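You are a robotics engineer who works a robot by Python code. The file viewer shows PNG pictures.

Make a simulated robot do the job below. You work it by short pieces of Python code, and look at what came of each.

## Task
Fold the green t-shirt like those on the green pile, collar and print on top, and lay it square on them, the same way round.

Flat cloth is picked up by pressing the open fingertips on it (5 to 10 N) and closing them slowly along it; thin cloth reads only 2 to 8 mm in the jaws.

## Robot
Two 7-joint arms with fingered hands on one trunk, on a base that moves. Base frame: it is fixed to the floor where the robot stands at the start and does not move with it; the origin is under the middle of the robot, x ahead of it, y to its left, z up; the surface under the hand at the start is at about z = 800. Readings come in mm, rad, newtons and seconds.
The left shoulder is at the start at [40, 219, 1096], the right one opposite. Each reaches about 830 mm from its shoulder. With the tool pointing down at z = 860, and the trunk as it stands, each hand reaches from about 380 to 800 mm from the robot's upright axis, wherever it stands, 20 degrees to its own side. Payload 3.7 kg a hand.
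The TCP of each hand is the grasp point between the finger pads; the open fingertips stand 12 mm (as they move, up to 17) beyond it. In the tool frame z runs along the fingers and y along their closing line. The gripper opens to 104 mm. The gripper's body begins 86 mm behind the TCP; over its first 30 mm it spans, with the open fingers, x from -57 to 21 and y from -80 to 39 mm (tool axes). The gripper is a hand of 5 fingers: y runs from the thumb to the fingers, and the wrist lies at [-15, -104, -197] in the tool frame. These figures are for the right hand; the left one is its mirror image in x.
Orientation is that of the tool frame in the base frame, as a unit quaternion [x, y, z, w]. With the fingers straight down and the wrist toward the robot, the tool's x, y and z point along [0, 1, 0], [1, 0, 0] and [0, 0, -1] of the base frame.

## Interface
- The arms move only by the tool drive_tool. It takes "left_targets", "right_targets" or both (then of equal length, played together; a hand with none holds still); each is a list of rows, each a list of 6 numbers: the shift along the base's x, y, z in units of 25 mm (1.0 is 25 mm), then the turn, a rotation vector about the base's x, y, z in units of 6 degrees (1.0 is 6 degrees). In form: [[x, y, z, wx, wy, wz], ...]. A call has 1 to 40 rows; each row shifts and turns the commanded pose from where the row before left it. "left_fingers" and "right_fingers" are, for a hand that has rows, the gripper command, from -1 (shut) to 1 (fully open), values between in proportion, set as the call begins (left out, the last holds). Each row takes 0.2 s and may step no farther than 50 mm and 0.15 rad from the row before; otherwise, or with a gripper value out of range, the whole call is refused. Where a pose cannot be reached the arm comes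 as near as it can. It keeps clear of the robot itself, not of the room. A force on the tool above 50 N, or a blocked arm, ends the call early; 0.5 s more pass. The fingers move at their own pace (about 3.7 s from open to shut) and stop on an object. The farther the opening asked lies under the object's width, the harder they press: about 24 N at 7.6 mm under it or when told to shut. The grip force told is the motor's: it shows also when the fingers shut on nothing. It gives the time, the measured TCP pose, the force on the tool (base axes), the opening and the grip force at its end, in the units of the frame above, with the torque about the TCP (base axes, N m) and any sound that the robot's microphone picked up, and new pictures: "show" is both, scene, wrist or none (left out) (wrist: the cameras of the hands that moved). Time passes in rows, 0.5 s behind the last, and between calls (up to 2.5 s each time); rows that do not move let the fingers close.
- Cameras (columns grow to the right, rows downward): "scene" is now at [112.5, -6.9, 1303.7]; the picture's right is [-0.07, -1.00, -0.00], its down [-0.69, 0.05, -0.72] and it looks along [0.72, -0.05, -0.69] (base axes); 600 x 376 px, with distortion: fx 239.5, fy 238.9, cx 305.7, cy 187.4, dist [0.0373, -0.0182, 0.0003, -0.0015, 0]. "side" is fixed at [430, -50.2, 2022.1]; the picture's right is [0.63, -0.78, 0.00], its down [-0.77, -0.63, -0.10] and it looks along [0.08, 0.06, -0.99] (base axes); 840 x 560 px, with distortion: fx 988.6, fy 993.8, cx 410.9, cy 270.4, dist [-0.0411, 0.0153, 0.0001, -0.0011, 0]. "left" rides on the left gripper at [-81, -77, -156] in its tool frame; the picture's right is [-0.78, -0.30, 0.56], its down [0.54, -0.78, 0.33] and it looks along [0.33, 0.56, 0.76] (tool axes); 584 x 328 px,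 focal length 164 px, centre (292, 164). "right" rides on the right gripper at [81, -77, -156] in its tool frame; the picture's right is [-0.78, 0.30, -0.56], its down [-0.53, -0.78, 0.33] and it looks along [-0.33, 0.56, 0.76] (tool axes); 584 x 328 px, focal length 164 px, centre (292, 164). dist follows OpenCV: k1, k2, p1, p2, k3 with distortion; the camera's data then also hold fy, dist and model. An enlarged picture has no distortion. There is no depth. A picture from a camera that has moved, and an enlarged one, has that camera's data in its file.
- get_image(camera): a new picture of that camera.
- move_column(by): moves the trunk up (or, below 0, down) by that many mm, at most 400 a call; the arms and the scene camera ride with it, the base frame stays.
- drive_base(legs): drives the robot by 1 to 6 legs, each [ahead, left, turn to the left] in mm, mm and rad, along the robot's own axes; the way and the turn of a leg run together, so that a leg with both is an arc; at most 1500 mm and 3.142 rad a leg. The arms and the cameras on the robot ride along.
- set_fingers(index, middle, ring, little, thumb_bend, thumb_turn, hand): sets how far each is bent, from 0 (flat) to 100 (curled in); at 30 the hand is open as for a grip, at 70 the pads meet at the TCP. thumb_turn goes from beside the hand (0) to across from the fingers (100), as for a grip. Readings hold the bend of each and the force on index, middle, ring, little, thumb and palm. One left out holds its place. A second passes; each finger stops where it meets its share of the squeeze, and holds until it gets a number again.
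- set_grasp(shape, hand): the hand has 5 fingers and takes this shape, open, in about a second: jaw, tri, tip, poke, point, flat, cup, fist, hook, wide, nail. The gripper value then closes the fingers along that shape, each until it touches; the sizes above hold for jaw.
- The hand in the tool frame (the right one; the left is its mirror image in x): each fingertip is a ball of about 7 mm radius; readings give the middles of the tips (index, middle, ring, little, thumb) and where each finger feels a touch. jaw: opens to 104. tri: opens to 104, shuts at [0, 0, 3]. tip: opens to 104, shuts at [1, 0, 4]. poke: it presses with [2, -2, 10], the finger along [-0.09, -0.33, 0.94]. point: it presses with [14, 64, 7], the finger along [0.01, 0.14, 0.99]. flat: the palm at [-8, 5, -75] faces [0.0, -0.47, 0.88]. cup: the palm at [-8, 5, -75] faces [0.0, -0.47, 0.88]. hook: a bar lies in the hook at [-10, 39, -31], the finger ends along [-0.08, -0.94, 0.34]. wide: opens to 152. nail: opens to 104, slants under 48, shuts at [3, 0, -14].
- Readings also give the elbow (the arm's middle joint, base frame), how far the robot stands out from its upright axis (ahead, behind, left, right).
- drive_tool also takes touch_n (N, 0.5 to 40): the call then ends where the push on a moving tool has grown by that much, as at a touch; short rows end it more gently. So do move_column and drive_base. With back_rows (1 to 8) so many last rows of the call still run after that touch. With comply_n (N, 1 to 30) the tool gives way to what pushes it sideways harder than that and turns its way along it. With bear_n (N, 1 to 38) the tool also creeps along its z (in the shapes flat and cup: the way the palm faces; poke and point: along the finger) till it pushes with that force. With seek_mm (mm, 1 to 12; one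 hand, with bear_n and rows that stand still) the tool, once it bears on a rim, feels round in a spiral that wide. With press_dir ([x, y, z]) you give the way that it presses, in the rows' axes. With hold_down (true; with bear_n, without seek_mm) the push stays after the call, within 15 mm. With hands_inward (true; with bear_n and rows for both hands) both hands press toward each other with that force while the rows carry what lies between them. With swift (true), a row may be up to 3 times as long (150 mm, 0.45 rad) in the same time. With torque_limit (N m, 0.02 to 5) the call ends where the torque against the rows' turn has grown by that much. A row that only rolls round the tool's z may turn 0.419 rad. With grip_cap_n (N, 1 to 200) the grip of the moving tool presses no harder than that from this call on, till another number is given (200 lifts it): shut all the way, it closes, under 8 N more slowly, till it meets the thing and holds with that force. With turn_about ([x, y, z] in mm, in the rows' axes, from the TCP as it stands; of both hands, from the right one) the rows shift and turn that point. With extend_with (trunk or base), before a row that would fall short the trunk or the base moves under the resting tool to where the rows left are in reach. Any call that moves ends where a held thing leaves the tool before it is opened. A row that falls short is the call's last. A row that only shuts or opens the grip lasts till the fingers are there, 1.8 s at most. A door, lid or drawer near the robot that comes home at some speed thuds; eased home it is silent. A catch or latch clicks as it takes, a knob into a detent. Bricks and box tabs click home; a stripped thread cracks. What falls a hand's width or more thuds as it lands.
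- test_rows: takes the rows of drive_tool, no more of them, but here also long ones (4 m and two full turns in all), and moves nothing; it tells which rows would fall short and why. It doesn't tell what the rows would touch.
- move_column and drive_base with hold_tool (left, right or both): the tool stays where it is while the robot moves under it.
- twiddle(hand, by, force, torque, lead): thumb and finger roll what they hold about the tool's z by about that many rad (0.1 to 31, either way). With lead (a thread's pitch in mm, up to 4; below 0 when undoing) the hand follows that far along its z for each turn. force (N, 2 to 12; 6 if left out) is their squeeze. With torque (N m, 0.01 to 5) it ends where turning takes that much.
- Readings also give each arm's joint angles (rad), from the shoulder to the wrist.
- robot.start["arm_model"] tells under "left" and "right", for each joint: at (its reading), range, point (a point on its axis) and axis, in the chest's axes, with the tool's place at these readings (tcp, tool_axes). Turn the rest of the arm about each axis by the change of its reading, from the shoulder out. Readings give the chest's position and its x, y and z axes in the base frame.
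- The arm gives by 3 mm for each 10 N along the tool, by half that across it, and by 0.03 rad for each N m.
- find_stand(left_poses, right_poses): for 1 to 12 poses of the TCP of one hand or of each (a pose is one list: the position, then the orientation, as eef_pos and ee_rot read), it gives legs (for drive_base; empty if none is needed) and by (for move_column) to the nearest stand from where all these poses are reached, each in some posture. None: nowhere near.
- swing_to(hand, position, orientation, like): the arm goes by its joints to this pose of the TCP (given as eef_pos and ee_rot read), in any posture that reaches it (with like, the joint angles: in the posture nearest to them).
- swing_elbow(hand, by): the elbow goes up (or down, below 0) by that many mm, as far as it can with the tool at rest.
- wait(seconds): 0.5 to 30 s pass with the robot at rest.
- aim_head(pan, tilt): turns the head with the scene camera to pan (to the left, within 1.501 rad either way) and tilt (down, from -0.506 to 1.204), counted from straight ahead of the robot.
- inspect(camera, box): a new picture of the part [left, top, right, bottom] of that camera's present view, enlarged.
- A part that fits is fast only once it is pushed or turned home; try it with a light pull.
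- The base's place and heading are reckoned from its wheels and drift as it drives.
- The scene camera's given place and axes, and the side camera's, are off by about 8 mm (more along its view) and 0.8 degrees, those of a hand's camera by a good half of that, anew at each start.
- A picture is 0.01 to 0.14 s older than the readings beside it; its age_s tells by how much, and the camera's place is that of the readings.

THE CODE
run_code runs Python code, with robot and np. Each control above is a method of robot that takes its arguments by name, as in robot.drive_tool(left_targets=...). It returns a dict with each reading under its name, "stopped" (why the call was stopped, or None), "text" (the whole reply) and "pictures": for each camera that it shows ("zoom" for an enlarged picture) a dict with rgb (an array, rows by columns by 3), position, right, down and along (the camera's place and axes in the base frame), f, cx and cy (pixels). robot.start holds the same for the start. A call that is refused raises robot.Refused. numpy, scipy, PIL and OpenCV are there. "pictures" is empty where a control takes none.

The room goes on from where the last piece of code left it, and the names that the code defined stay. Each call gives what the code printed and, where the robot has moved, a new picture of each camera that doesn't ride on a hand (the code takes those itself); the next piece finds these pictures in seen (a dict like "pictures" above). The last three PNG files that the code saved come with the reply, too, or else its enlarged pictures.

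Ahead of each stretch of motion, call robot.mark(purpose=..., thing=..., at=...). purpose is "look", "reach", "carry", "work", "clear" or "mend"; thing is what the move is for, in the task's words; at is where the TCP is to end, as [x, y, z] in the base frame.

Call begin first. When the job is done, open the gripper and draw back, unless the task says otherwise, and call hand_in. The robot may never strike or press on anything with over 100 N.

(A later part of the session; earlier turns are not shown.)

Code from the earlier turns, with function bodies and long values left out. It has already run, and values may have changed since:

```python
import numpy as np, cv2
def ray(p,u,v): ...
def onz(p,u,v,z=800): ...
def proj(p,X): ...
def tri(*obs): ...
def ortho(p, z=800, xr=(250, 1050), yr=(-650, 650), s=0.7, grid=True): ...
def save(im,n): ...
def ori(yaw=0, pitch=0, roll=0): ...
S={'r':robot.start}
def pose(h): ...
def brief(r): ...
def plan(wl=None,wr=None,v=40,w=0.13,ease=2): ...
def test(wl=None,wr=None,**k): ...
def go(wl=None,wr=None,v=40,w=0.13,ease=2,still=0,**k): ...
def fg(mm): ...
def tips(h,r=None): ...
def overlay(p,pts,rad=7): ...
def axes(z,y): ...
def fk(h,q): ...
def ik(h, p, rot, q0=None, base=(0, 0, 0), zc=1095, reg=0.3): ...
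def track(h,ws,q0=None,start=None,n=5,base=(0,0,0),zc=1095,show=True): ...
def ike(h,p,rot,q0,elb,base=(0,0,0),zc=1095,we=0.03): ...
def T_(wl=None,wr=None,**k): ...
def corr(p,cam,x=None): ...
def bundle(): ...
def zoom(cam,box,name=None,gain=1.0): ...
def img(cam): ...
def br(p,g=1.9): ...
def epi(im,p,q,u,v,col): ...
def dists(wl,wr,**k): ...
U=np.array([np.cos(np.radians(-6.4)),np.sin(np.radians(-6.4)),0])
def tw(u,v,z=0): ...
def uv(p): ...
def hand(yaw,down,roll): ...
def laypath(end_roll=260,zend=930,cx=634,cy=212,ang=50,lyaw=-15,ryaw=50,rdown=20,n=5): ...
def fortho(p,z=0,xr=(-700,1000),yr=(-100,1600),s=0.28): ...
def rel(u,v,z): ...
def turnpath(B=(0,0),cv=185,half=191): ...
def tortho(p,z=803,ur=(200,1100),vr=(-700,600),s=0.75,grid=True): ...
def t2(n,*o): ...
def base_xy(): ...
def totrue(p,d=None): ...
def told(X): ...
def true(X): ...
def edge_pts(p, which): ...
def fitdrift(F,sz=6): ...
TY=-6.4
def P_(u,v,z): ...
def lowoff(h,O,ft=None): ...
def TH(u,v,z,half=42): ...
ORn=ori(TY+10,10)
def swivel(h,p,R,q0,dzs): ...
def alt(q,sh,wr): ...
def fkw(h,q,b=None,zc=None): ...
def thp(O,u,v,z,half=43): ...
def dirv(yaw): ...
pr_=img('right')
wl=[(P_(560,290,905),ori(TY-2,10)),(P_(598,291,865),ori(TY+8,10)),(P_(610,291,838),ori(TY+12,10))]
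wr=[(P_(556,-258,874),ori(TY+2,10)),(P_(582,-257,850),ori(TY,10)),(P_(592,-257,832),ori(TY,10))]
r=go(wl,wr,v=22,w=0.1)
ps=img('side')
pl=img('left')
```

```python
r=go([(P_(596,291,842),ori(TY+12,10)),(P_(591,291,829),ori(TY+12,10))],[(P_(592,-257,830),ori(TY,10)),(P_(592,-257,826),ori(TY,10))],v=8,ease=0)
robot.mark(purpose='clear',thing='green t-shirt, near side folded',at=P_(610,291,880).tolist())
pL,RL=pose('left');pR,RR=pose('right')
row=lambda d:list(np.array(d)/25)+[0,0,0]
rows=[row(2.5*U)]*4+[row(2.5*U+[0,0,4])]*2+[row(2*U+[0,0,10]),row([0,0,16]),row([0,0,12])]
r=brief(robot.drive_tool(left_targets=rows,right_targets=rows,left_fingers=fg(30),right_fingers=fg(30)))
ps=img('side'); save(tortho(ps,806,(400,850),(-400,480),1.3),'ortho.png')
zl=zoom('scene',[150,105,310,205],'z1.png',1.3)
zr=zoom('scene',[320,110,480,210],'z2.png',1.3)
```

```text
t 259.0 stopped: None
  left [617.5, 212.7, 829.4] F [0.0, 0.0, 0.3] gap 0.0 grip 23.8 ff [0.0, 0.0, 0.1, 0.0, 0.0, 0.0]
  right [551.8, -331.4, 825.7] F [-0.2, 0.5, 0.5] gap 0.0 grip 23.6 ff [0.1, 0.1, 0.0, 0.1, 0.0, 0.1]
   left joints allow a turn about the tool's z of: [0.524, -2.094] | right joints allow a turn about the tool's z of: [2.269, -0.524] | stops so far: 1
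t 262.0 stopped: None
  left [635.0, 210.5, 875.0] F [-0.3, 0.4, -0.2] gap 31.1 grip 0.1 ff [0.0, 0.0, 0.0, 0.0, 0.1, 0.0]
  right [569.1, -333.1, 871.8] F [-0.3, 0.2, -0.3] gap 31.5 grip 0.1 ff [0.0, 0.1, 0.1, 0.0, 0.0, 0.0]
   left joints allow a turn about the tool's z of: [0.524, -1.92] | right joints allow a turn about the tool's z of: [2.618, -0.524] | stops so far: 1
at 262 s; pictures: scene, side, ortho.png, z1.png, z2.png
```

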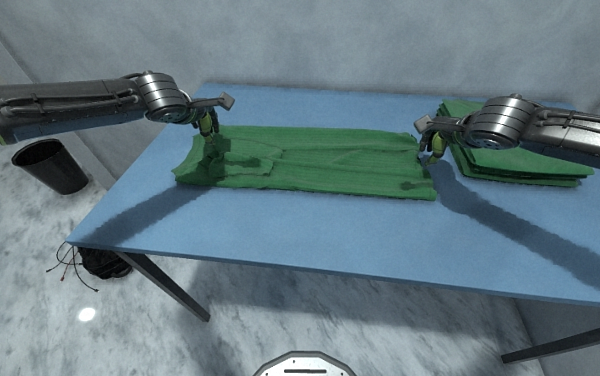

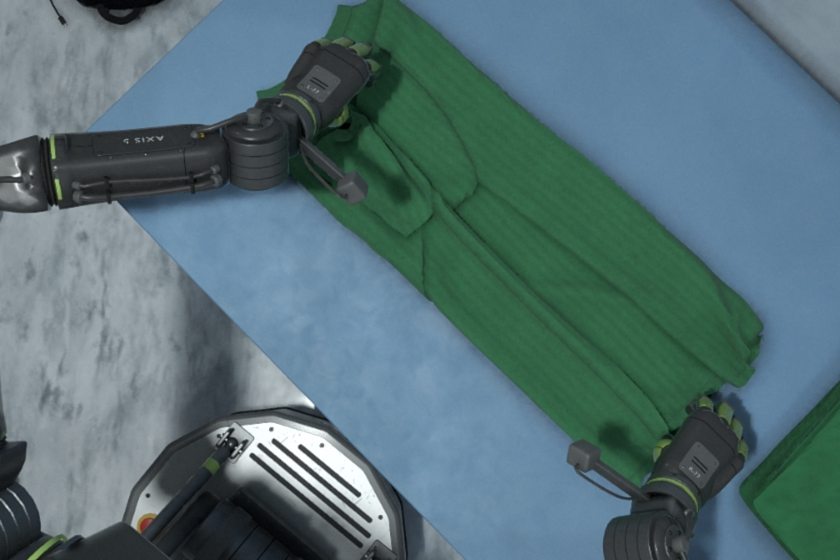

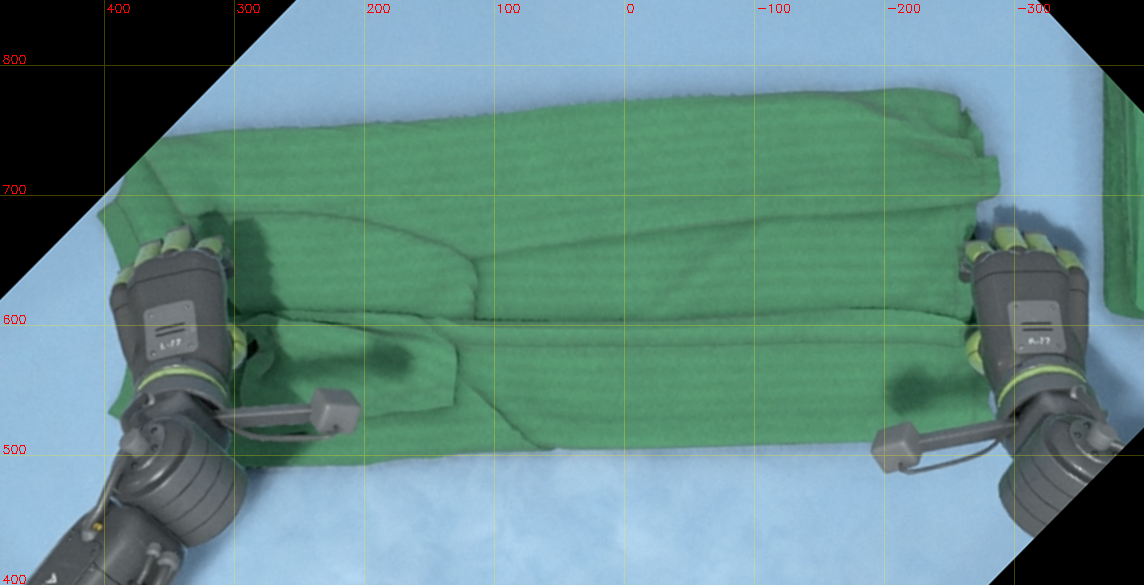

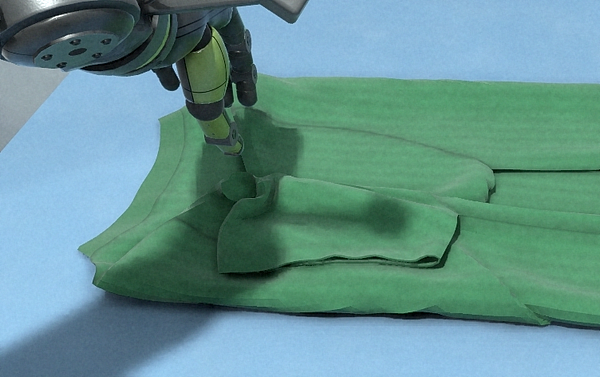

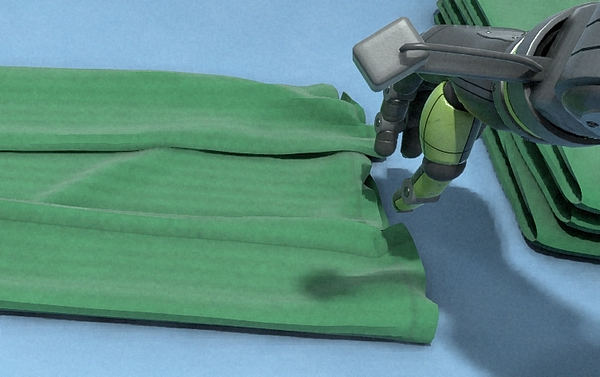

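```python
zl=zoom('left',[230,150,470,300],'z1.png',1.4)
zs=zoom('scene',[185,140,285,200],'z2.png',1.5)
zd=zoom('side',[280,80,480,280],'z3.png',1.6)
```

```text
at 262 s; pictures: z1.png, z2.png, z3.png
```

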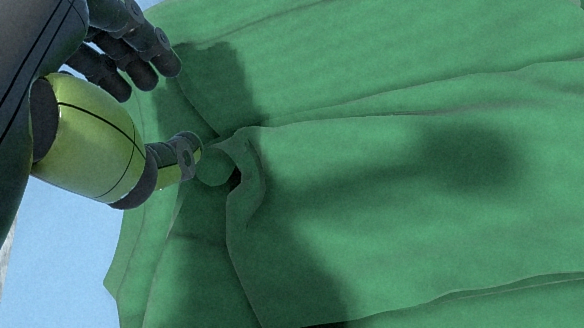

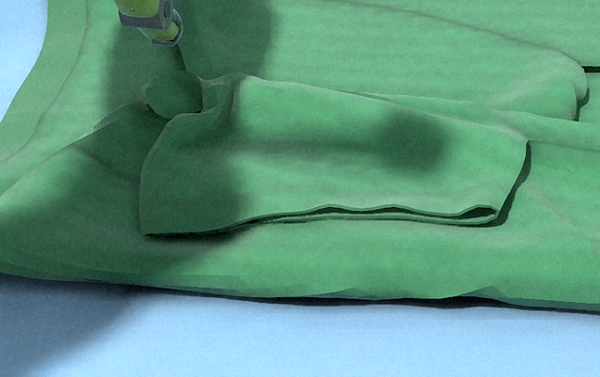

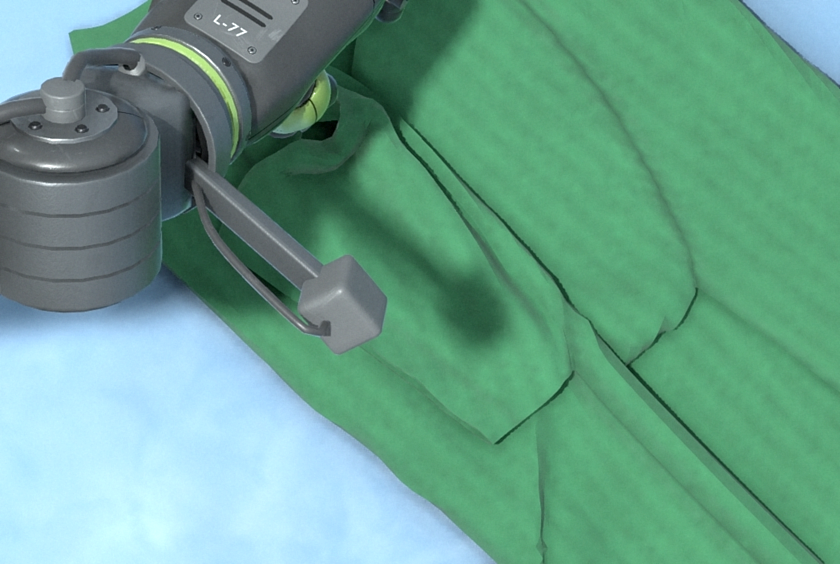

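```python
zl2=zoom('left',[290,220,500,328],'z1.png',1.6)
Tl,Ts=totrue(zl),totrue(zs)
def show(n,*o):
    X,e=tri(*o);print(n,uv(X).round(1),np.round(e,1))
show('underarm cuff',(Ts,497,222),(zd,497,443))
show('hole',(Tl,236,178),(zd,322,130))
show('ridge corner',(Tl,245,127),(Ts,245,76),(zd,378,105))
show('lump',(Tl,214,166),(Ts,175,95))
show('armpit',(Ts,528,142),(zd,573,372))
for z_ in (810,815,820): print(uv(onz(Ts,143,234,z_)).round())
```

```text
underarm cuff [538.3 130.3 817.7] [1. 1.]
hole [580.4 282.7 818.6] [0.4 0.4]
ridge corner [605.2 268.  828.4] [1.6 4.3 3.1]
lump [584.4 287.8 833.2] [0.6 0.6]
armpit [583.4 127.5 823.3] [0.4 0.4]
[520. 283. 810.]
[515. 280. 815.]
[511. 276. 820.]
at 262 s; pictures: z1.png
```

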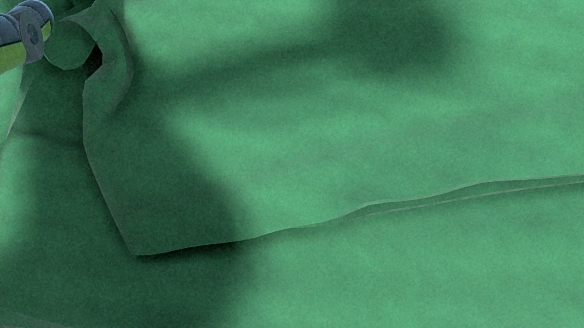

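```python
Tl2=totrue(zl2)
show('cuff corner',(Tl2,137,257),(Ts,143,234))
show('bend',(Tl2,85,150),(Ts,141,176))
show('top',(Tl2,84,80),(Ts,172,118))
show('cuff mid',(Tl2,368,205),(Ts,335,207))
zs2=zoom('scene',[190,155,250,193],'z2.png',1.7)
# stereo height map from left wrist + scene pictures
def heights(pa,pb,ur,vr,zs_=np.arange(800,845,1.5),s=1.0,win=15):
    best=None
    A=[];
    for z in zs_:
        a=cv2.cvtColor(tortho(pa,z,ur,vr,s,False),cv2.COLOR_RGB2GRAY).astype(np.float32)
        b=cv2.cvtColor(tortho(pb,z,ur,vr,s,False),cv2.COLOR_RGB2GRAY).astype(np.float32)
        f=lambda x:cv2.GaussianBlur(x,(0,0),1.0)-cv2.GaussianBlur(x,(0,0),5)
        a,b=f(a),f(b);k=lambda x:cv2.GaussianBlur(x,(0,0),win/2.5)
        A.append(k(a*b)/np.sqrt(k(a*a)*k(b*b)+1e-3))
    A=np.array(A);return zs_[A.argmax(0)],A.max(0)
H,C=heights(Tl2,Ts,(480,620),(150,330))
for u_ in range(610,480,-15): print(u_,' '.join('%4d'%H[620-u_,330-v_] if C[620-u_,330-v_]>0.6 else '   .' for v_ in range(325,150,-15)))
print('   ',' '.join('%4d'%v_ for v_ in range(325,150,-15)))
save(np.hstack([tortho(Tl2,818,(480,620),(150,330),3),tortho(Ts,818,(480,620),(150,330),3)]),'o.png')
```

```text
cuff corner [512.1 276.5 818.5] [0.7 0.7]
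bend [545.6 291.8 819.3] [0.2 0.2]
top [568.9 282.3 833.4] [0.2 0.2]
cuff mid [527.7 198.6 828.3] [1.7 1.7]
610    .    .    .    .    .    .    .    .    .    .    .    .
595  812    .    .    .  809  839    .  843    .    .    .    .
580  813    .  831  834  827  839    .  843  843    .    .    .
565  825  825    .  834  831  827  825  825  825  824  822  819
550  825  819  815  834  830  828  828  828  825  825    .    .
535  824  818  816  822  824  827  828  828  828  828  828    .
520  824  822  818  818  818  818    .  827    .  807    .    .
505    .  810    .    .    .  837    .  804  804  806    .    .
490    .    .  810  809  807  837    .  804  804  806    .    .
     325  310  295  280  265  250  235  220  205  190  175  160
at 262 s; pictures: z2.png, o.png
```

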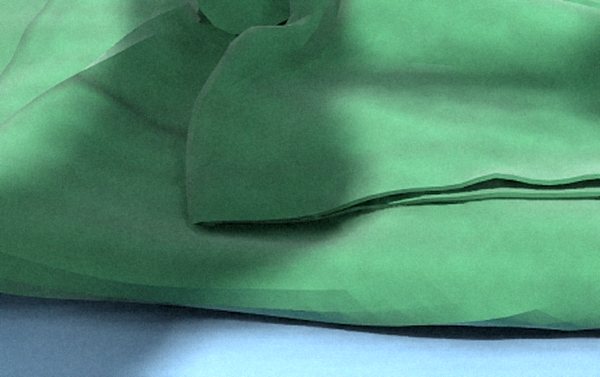

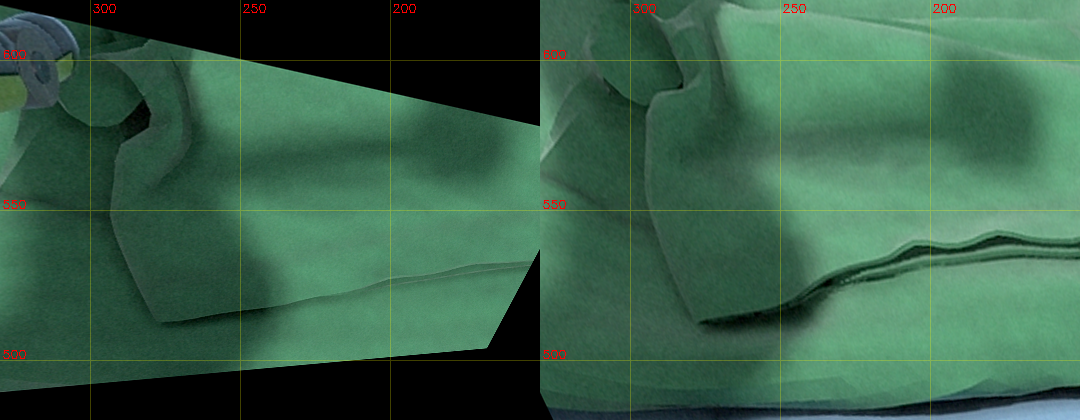

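```python
Oc=ori(TY-8,24)
ftL=np.array(S['r']['left_fingertips'],float);print(ftL)
def tcp_for(O,tip_tool,u,v,z): return P_(u,v,z)-O.apply(tip_tool)
c0=tcp_for(Oc,ftL[4],499,265,832);c1=tcp_for(Oc,ftL[4],499,265,816)
print([uv(true(c1+Oc.apply(x))).round() for x in ftL])
ws=[(P_(550,272,868),ori(TY,18)),(c0,Oc),(c1,Oc),(P_(545,262,875),ori(TY-5,20)),(P_(620,250,905),ori(TY-5,18)),(P_(690,235,870),ori(TY-5,18)),(P_(722,226,835),ori(TY-5,18)),(P_(742,222,835),ori(TY-5,20))]
t=T_(ws,None)
print(S['r']['left_joint angles'],S['r']['right_joint angles'])
if 'every row' in t['text']:
    robot.mark(purpose='mend',thing='near sleeve of the green t-shirt, doubled back',at=c1.tolist())
    r=go(ws[:2],None,v=30)
    zl=zoom('left',[260,160,380,250],'z1.png',1.6)
    save(overlay(zl,list(tips('left'))+[tips('left')[4]-[0,0,16]]),'z1.png')
    zs=zoom('scene',[170,140,260,200],'z2.png',1.5)
```

```text
[[ -6.2  22.4   3.8]
 [ 10.6  23.1   3.7]
 [ 28.1  23.4   0.1]
 [ 42.5  25.3 -12.1]
 [ -0.2 -22.    2.7]]
[array([539., 254., 833.]), array([542., 270., 833.]), array([543., 288., 837.]), array([541., 303., 849.]), array([499., 265., 816.])]
13 13 every row is in reach
[1.866, 0.757, -2.039, 1.567, 0.998, -0.874, 1.234] [1.868, 1.018, -1.995, 1.822, 0.906, -0.927, 1.204]
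t 263.8 stopped: None
  left [541.2, 194.2, 843.2] F [-0.2, 0.4, 0.3] gap 30.8 grip 0.0 ff [0.1, 0.0, 0.1, 0.0, 0.0, 0.1]
  right [569.5, -332.4, 871.7] F [-0.2, 0.2, -0.2] gap 31.5 grip 0.1 ff [0.0, 0.0, 0.0, 0.1, 0.0, 0.0]
   left joints allow a turn about the tool's z of: [0.524, -2.269] | stops so far: 1
at 264 s; pictures: scene, side, z1.png, z2.png
```

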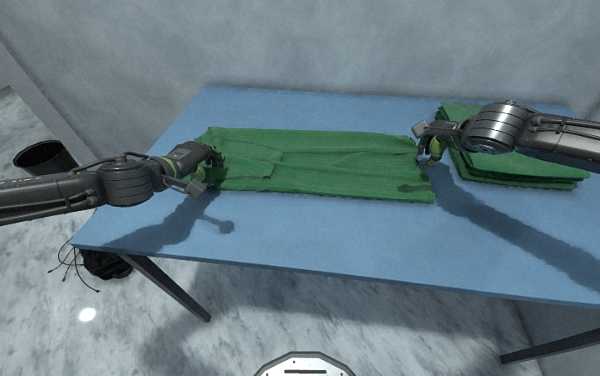

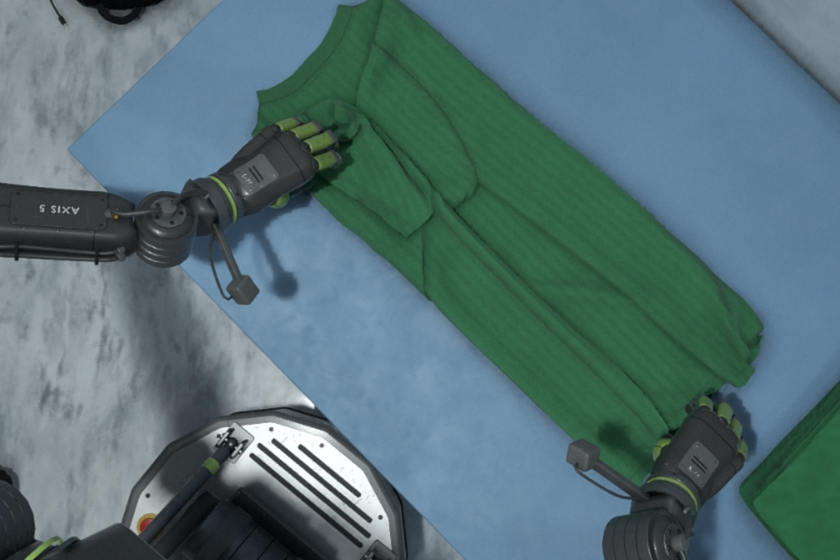

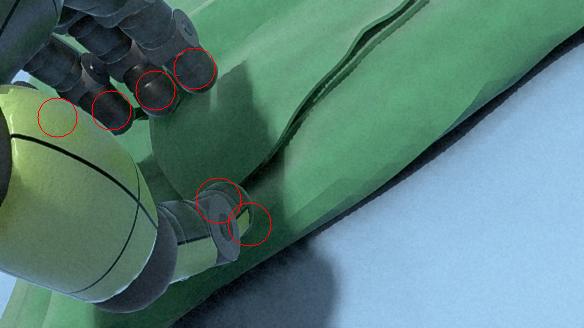

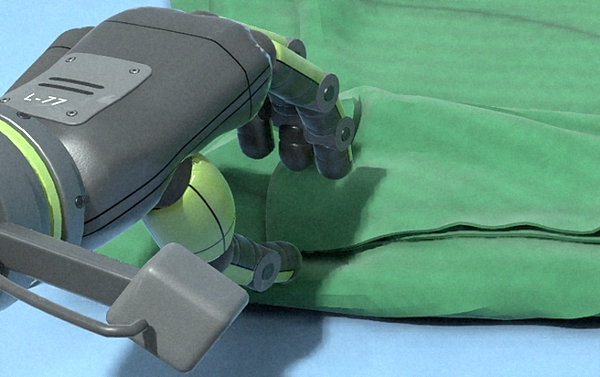

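```python
c1=tcp_for(Oc,ftL[4],499,258,815.5);c2=tcp_for(Oc,ftL[4],514,257,815.5)
r=go([(c1+[0,0,5],Oc),(c1,Oc),(c2,Oc)],None,v=7,ease=0)
zl=zoom('left',[260,160,380,250],'z1.png',1.7)
zs=zoom('scene',[185,150,245,190],'z2.png',1.6)
```

```text
t 265.3 stopped: None
  left [555.1, 183.3, 827.9] F [-0.9, 0.7, 0.2] gap 31.1 grip 0.1 ff [0.1, 0.1, 0.1, 0.0, 0.0, 0.1]
  right [569.3, -332.4, 871.8] F [-0.1, 0.4, -0.4] gap 31.5 grip 0.1 ff [0.1, 0.1, 0.0, 0.1, 0.0, 0.0]
   left joints allow a turn about the tool's z of: [5.76, -2.269] | stops so far: 1
at 265 s; pictures: scene, side, z1.png, z2.png
```

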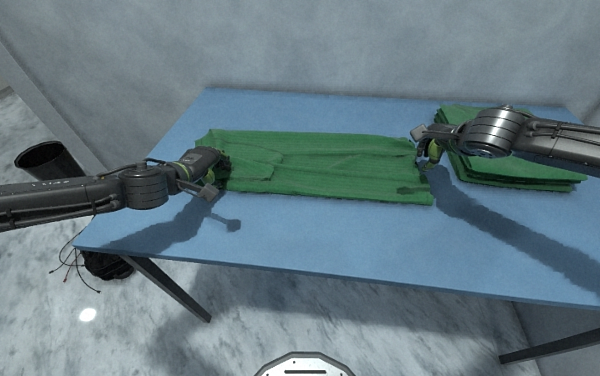

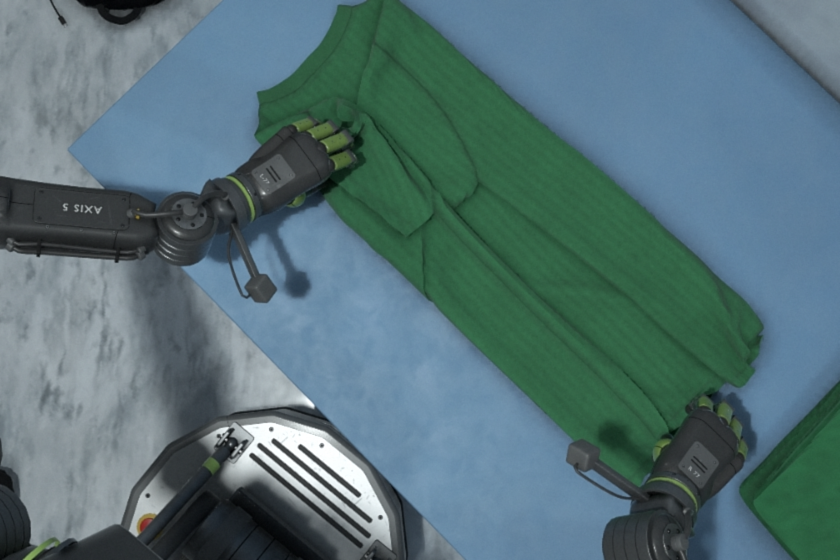

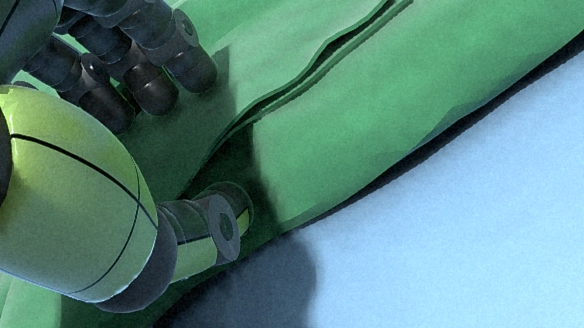

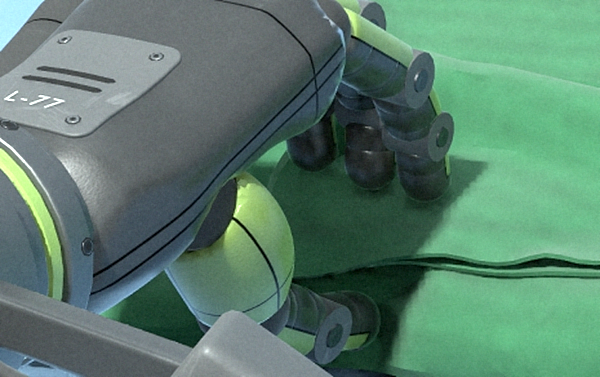

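```python
rows=[row(-1.2*U+[0,0,-0.4])]*5+[[0]*6]*3
r=brief(robot.drive_tool(left_targets=rows,left_fingers=-1))
print(r['left_fingertips'])
zl=zoom('left',[260,160,380,250],'z1.png',1.7)
r=go([(P_(535,257,848),Oc),(P_(550,257,868),ori(TY-7,22))],None,v=14,ease=1)
print(r['left_fingertips'])
pl=img('left'); save(cv2.resize(br(pl,1.4),None,fx=1.6,fy=1.6,interpolation=cv2.INTER_CUBIC),'l.png')
zs=zoom('scene',[165,125,285,205],'z2.png',1.6)
```

```text
t 267.4 stopped: None
  left [549.8, 184.0, 825.4] F [0.4, -0.1, 0.8] gap 0.0 grip 23.9 ff [0.0, 0.0, 0.1, 0.0, 0.0, 0.0]
  right [569.3, -332.4, 871.7] F [0.0, 0.4, -0.3] gap 31.5 grip 0.1 ff [0.0, 0.0, 0.1, 0.0, 0.1, 0.0]
   left joints allow a turn about the tool's z of: [5.76, -2.269] | stops so far: 1
[[-7.1, 2.7, 3.9], [12.0, 2.9, 3.8], [28.1, 0.2, -0.1], [43.2, 1.9, -12.1], [0.9, -5.6, 2.7]]
t 269.4 stopped: None
  left [573.0, 184.0, 868.0] F [-0.5, 0.3, 0.0] gap 0.0 grip 23.8 ff [0.0, 0.0, 0.0, 0.1, 0.0, 0.0]
  right [569.2, -332.3, 871.8] F [-0.3, 0.2, -0.5] gap 31.5 grip 0.2 ff [0.0, 0.0, 0.1, 0.0, 0.0, 0.0]
   left joints allow a turn about the tool's z of: [0.524, -2.443] | stops so far: 1
[[-6.5, 3.5, 5.6], [12.0, 2.9, 3.8], [28.1, 0.2, -0.1], [43.2, 1.9, -12.1], [2.0, -4.7, 3.4]]
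at 270 s; pictures: scene, side, z1.png, l.png, z2.png
```

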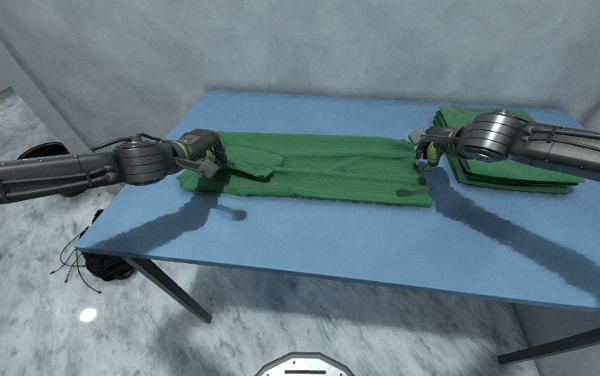

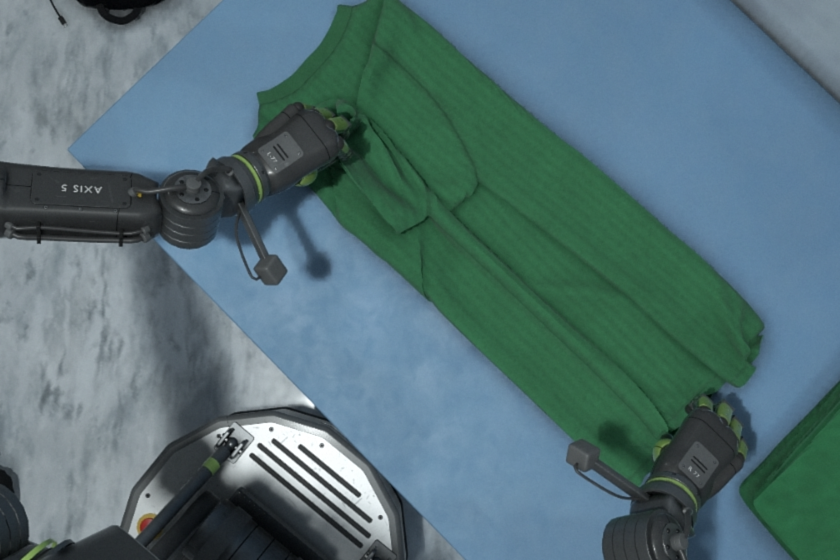

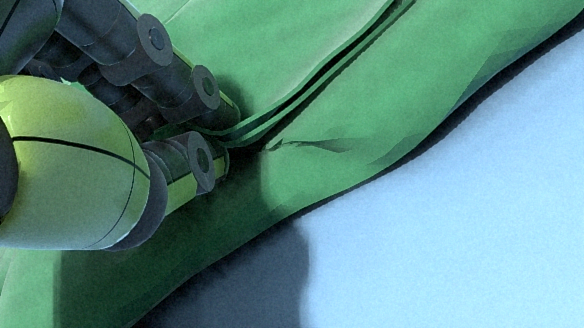

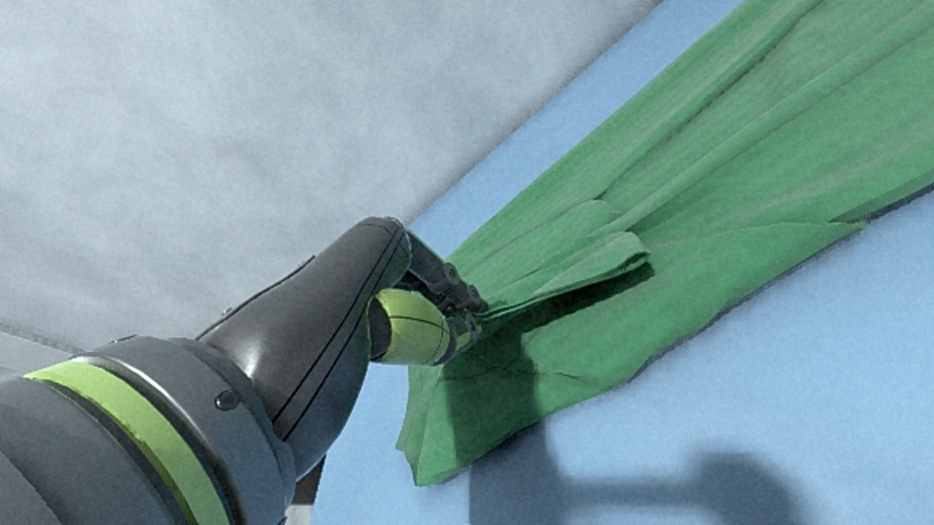

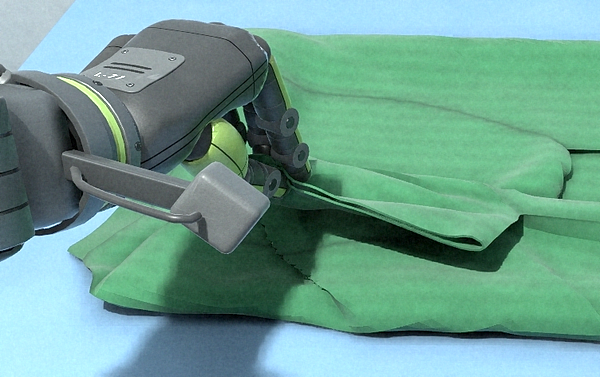

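```python
robot.mark(purpose='work',thing='near sleeve of the green t-shirt: lay it flat across the back',at=P_(712,212,835).tolist())
r=go([(P_(612,247,900),ori(TY-5,16)),(P_(670,228,880),ori(TY-5,12)),(P_(700,215,848),ori(TY-5,10))],None,v=22)
print(r['left_fingertips'],r['chest position'])
pl=img('left'); save(cv2.resize(br(pl,1.4),None,fx=1.6,fy=1.6,interpolation=cv2.INTER_CUBIC),'l.png')
zs=zoom('scene',[165,115,315,210],'z2.png',1.6)
ps=img('side'); save(tortho(ps,812,(400,850),(-400,480),1.3),'ortho.png')
```

```text
t 272.1 stopped: None
  left [717.2, 123.0, 847.4] F [-0.8, 0.3, 0.1] gap 0.0 grip 23.9 ff [0.0, 0.0, 0.0, 0.0, 0.0, 0.0]
  right [569.2, -333.1, 871.6] F [-0.2, 0.3, -0.3] gap 31.5 grip 0.1 ff [0.0, 0.0, 0.0, 0.1, 0.0, 0.0]
   left joints allow a turn about the tool's z of: [0.0, -1.222] | stops so far: 1
[[-6.5, 3.5, 5.6], [12.0, 4.0, 5.4], [28.1, 0.2, -0.1], [43.2, 1.9, -12.1], [2.0, -4.7, 3.4]] [-3.7, -32.9, 1094.0]
at 273 s; pictures: scene, side, l.png, z2.png, ortho.png
```

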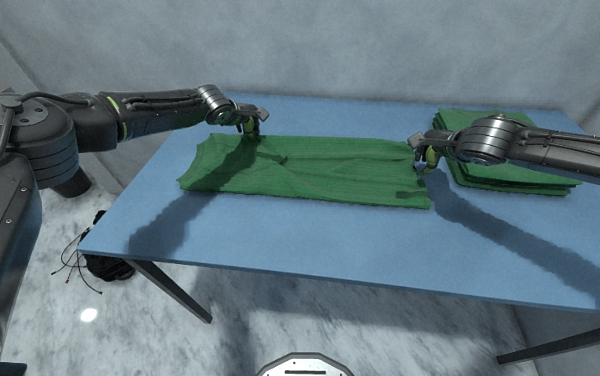

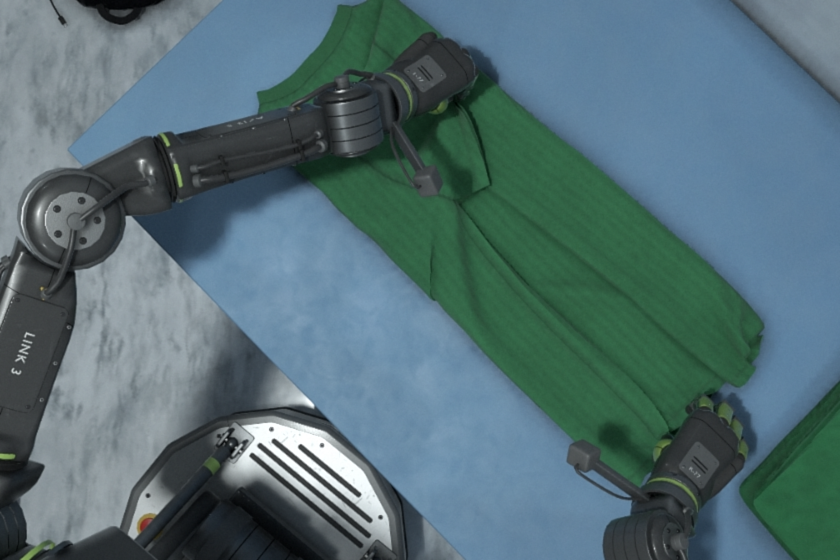

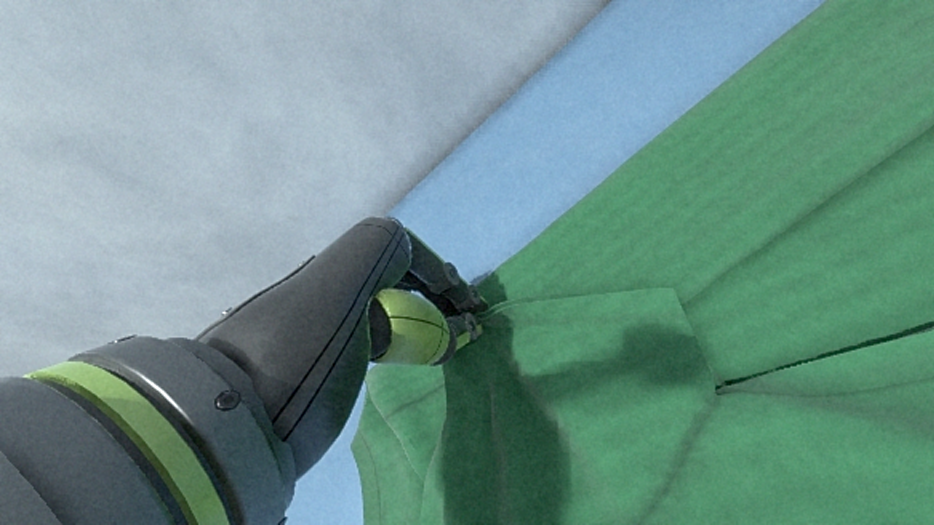

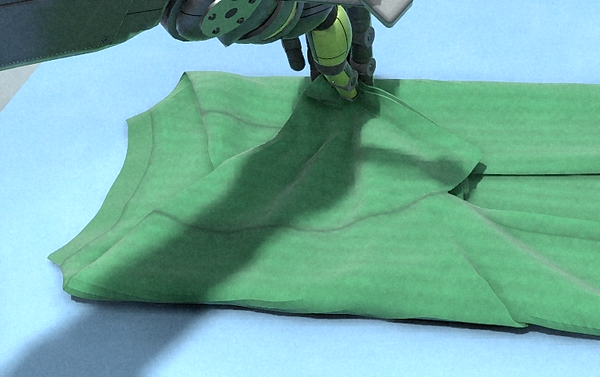

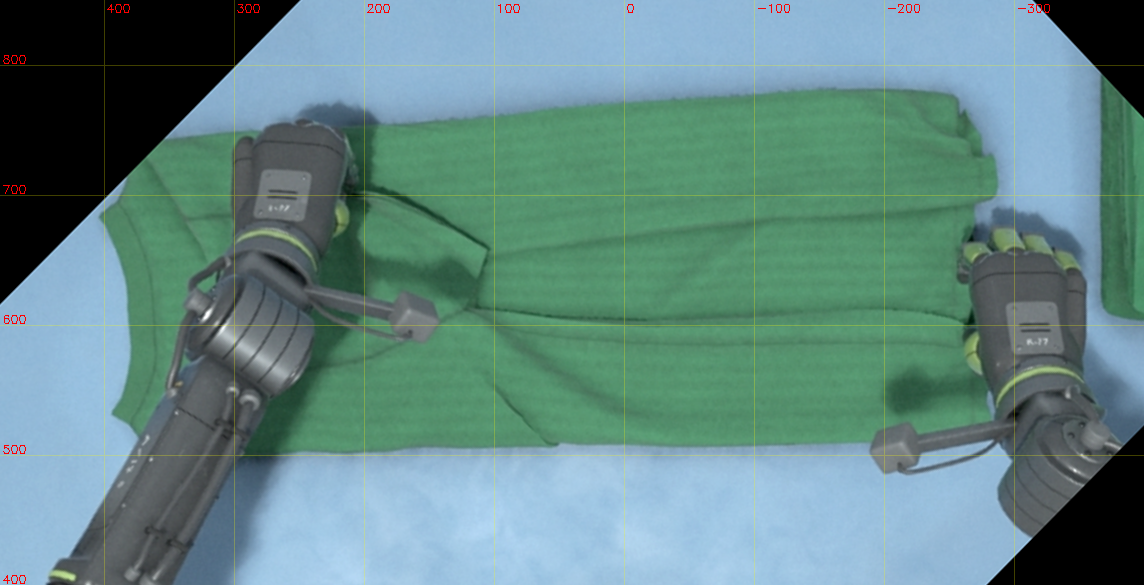

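```python
robot.mark(purpose='mend',thing='near fold of the green t-shirt, too narrow at the shoulder',at=P_(672,215,835).tolist())
ws=[(P_(660,218,915),ori(TY-5,12)),(P_(590,222,972),ori(TY-5,12)),(P_(515,226,990),ori(TY-5,12))]
t=T_(ws,None)
r=go(ws,None,v=28)
pl=img('left'); save(cv2.resize(br(pl,1.4),None,fx=1.6,fy=1.6,interpolation=cv2.INTER_CUBIC),'l.png')
zs=zoom('scene',[140,100,340,225],'z2.png',1.6)
ps=img('side'); save(tortho(ps,808,(400,850),(-400,480),1.3),'ortho.png')
```

```text
9 9 every row is in reach
t 275.5 stopped: None
  left [533.4, 158.6, 990.2] F [-0.3, -0.1, -0.1] gap 0.0 grip 24.6 ff [0.0, 0.0, 0.0, 0.0, 0.0, 0.0]
  right [569.1, -332.6, 871.8] F [-0.4, 0.1, -0.3] gap 31.5 grip 0.0 ff [0.0, 0.0, 0.0, 0.0, 0.0, 0.0]
   left joints allow a turn about the tool's z of: [3.316, -2.443] | stops so far: 1
at 276 s; pictures: scene, side, l.png, z2.png, ortho.png
```

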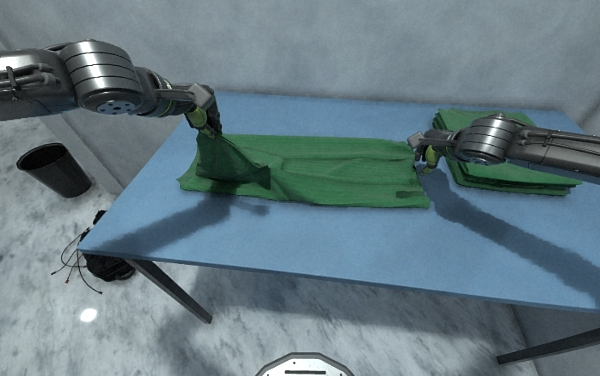

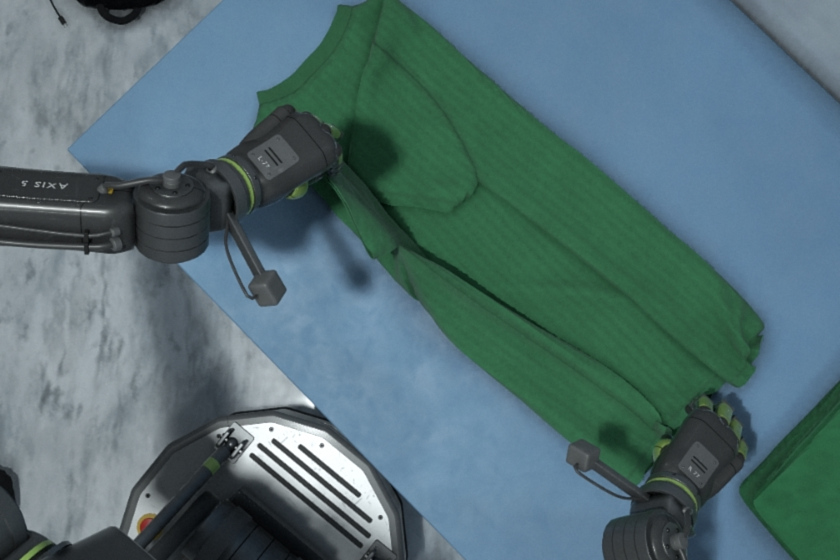

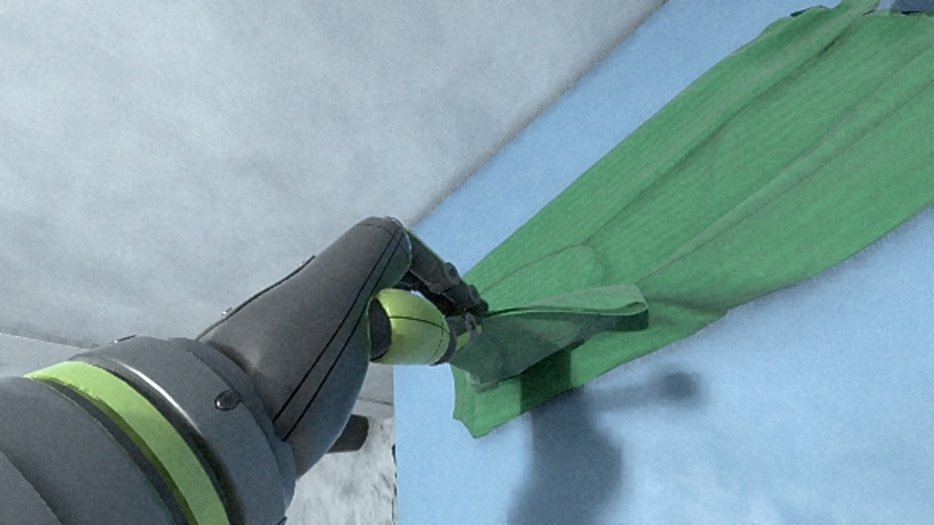

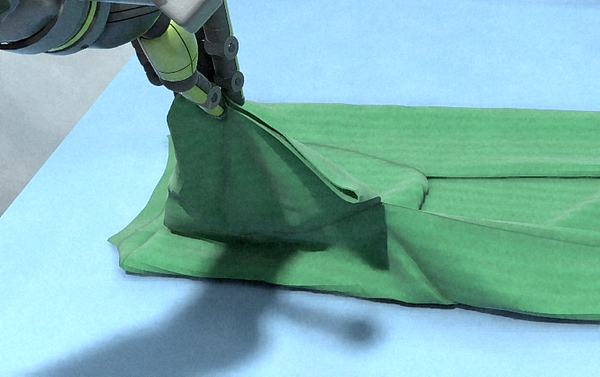

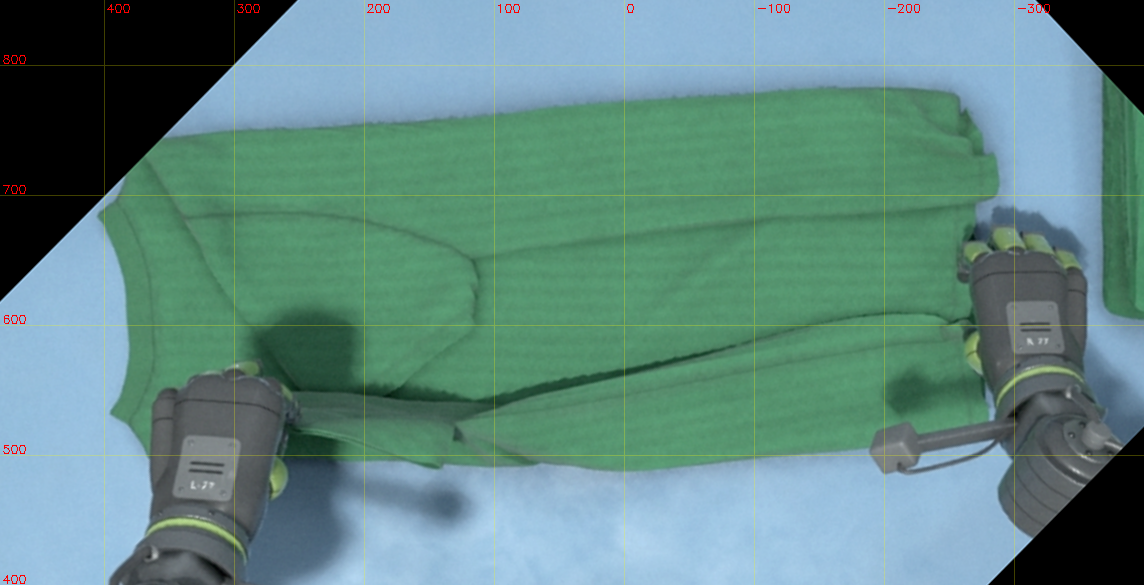

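```python
Oa=ori(TY-15,10)
ws=[(P_(470,230,990),Oa),(P_(425,232,978),Oa)]
t=T_(ws,None)
r=go(ws,None,v=24)
zs=zoom('scene',[140,100,340,225],'z1.png',1.6)
ws=[(P_(495,228,984),ori(TY-10,10)),(P_(575,222,962),ori(TY-5,10)),(P_(638,217,905),ori(TY-5,10)),(P_(662,214,850),ori(TY-5,10))]
r=go(ws,None,v=26)
zs=zoom('scene',[150,110,310,210],'z2.png',1.6)
ps=img('side'); save(tortho(ps,808,(400,850),(-400,480),1.3),'ortho.png')
```

```text
4 4 every row is in reach
t 277.8 stopped: None
  left [445.6, 174.6, 978.5] F [0.3, 0.0, 0.1] gap 0.0 grip 23.3 ff [0.0, 0.1, 0.0, 0.0, 0.0, 0.0]
  right [569.1, -332.6, 871.7] F [-0.2, 0.3, -0.4] gap 31.5 grip 0.1 ff [0.0, 0.0, 0.0, 0.1, 0.1, 0.0]
   left joints allow a turn about the tool's z of: [3.665, -2.269] | stops so far: 1
t 281.5 stopped: None
  left [679.3, 126.7, 849.5] F [-0.4, 0.3, 0.0] gap 0.0 grip 24.0 ff [0.0, 0.0, 0.1, 0.0, 0.1, 0.1]
  right [569.1, -333.1, 871.8] F [-0.2, 0.1, 0.0] gap 31.5 grip 0.1 ff [0.0, 0.1, 0.1, 0.0, 0.1, 0.0]
   left joints allow a turn about the tool's z of: [0.175, -1.745] | stops so far: 1
at 282 s; pictures: scene, side, z1.png, z2.png, ortho.png
```

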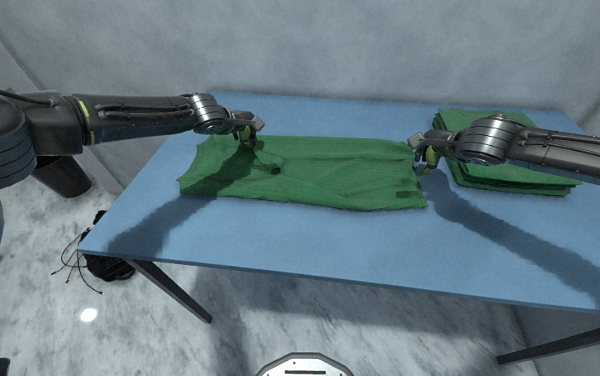

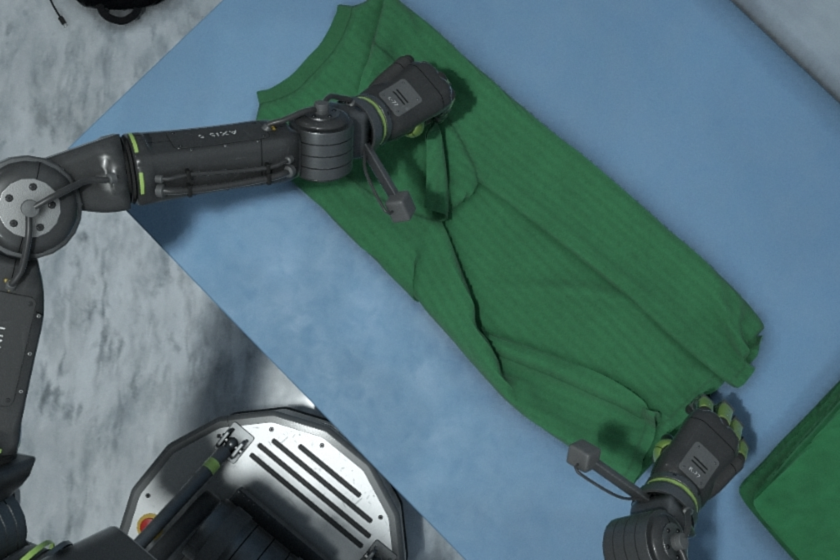

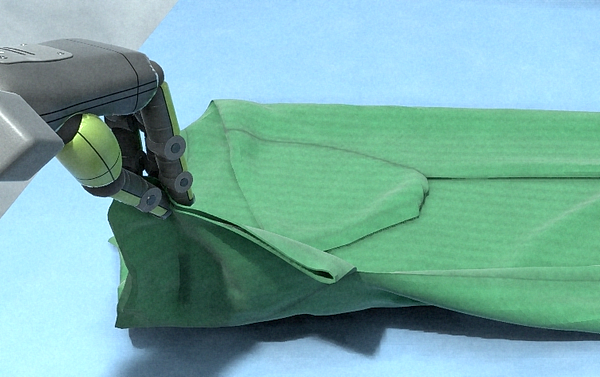

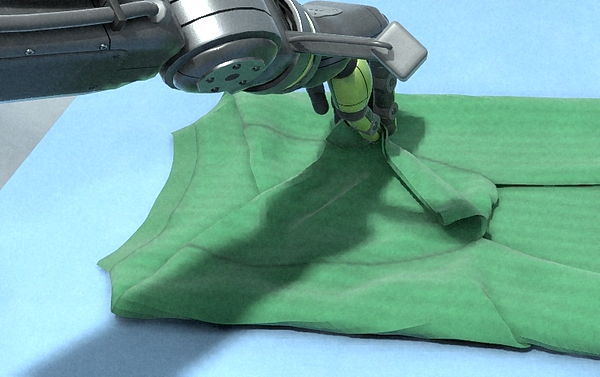

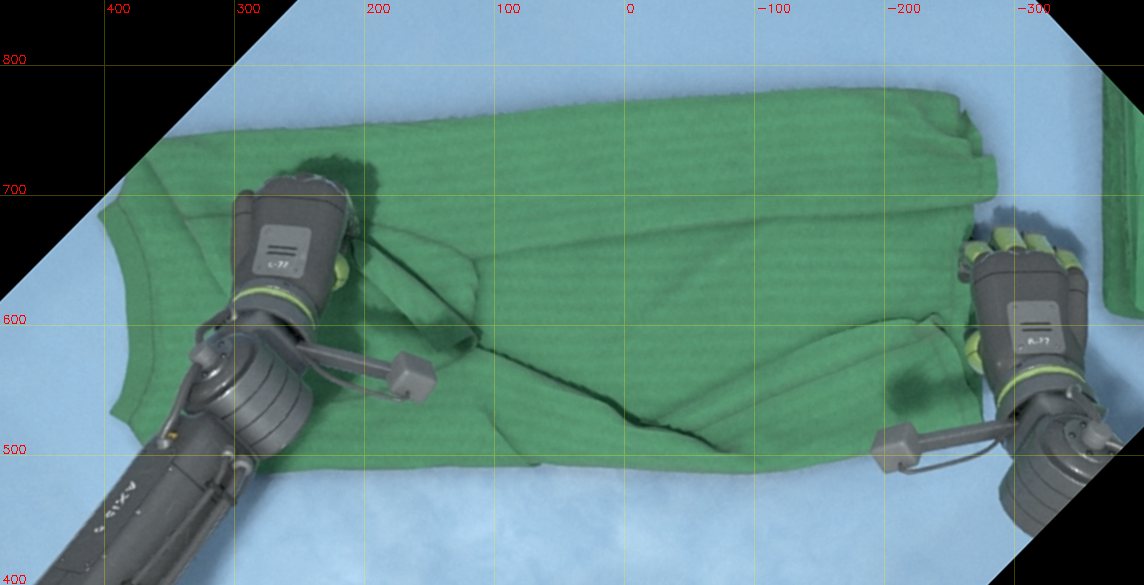

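```python
zr=zoom('right',[130,150,310,290],'z1.png',1.4)
zs=zoom('scene',[365,160,440,215],'z2.png',1.6)
zd=zoom('side',[570,370,720,500],'z3.png',1.6)
```

```text
at 282 s; pictures: z1.png, z2.png, z3.png
```

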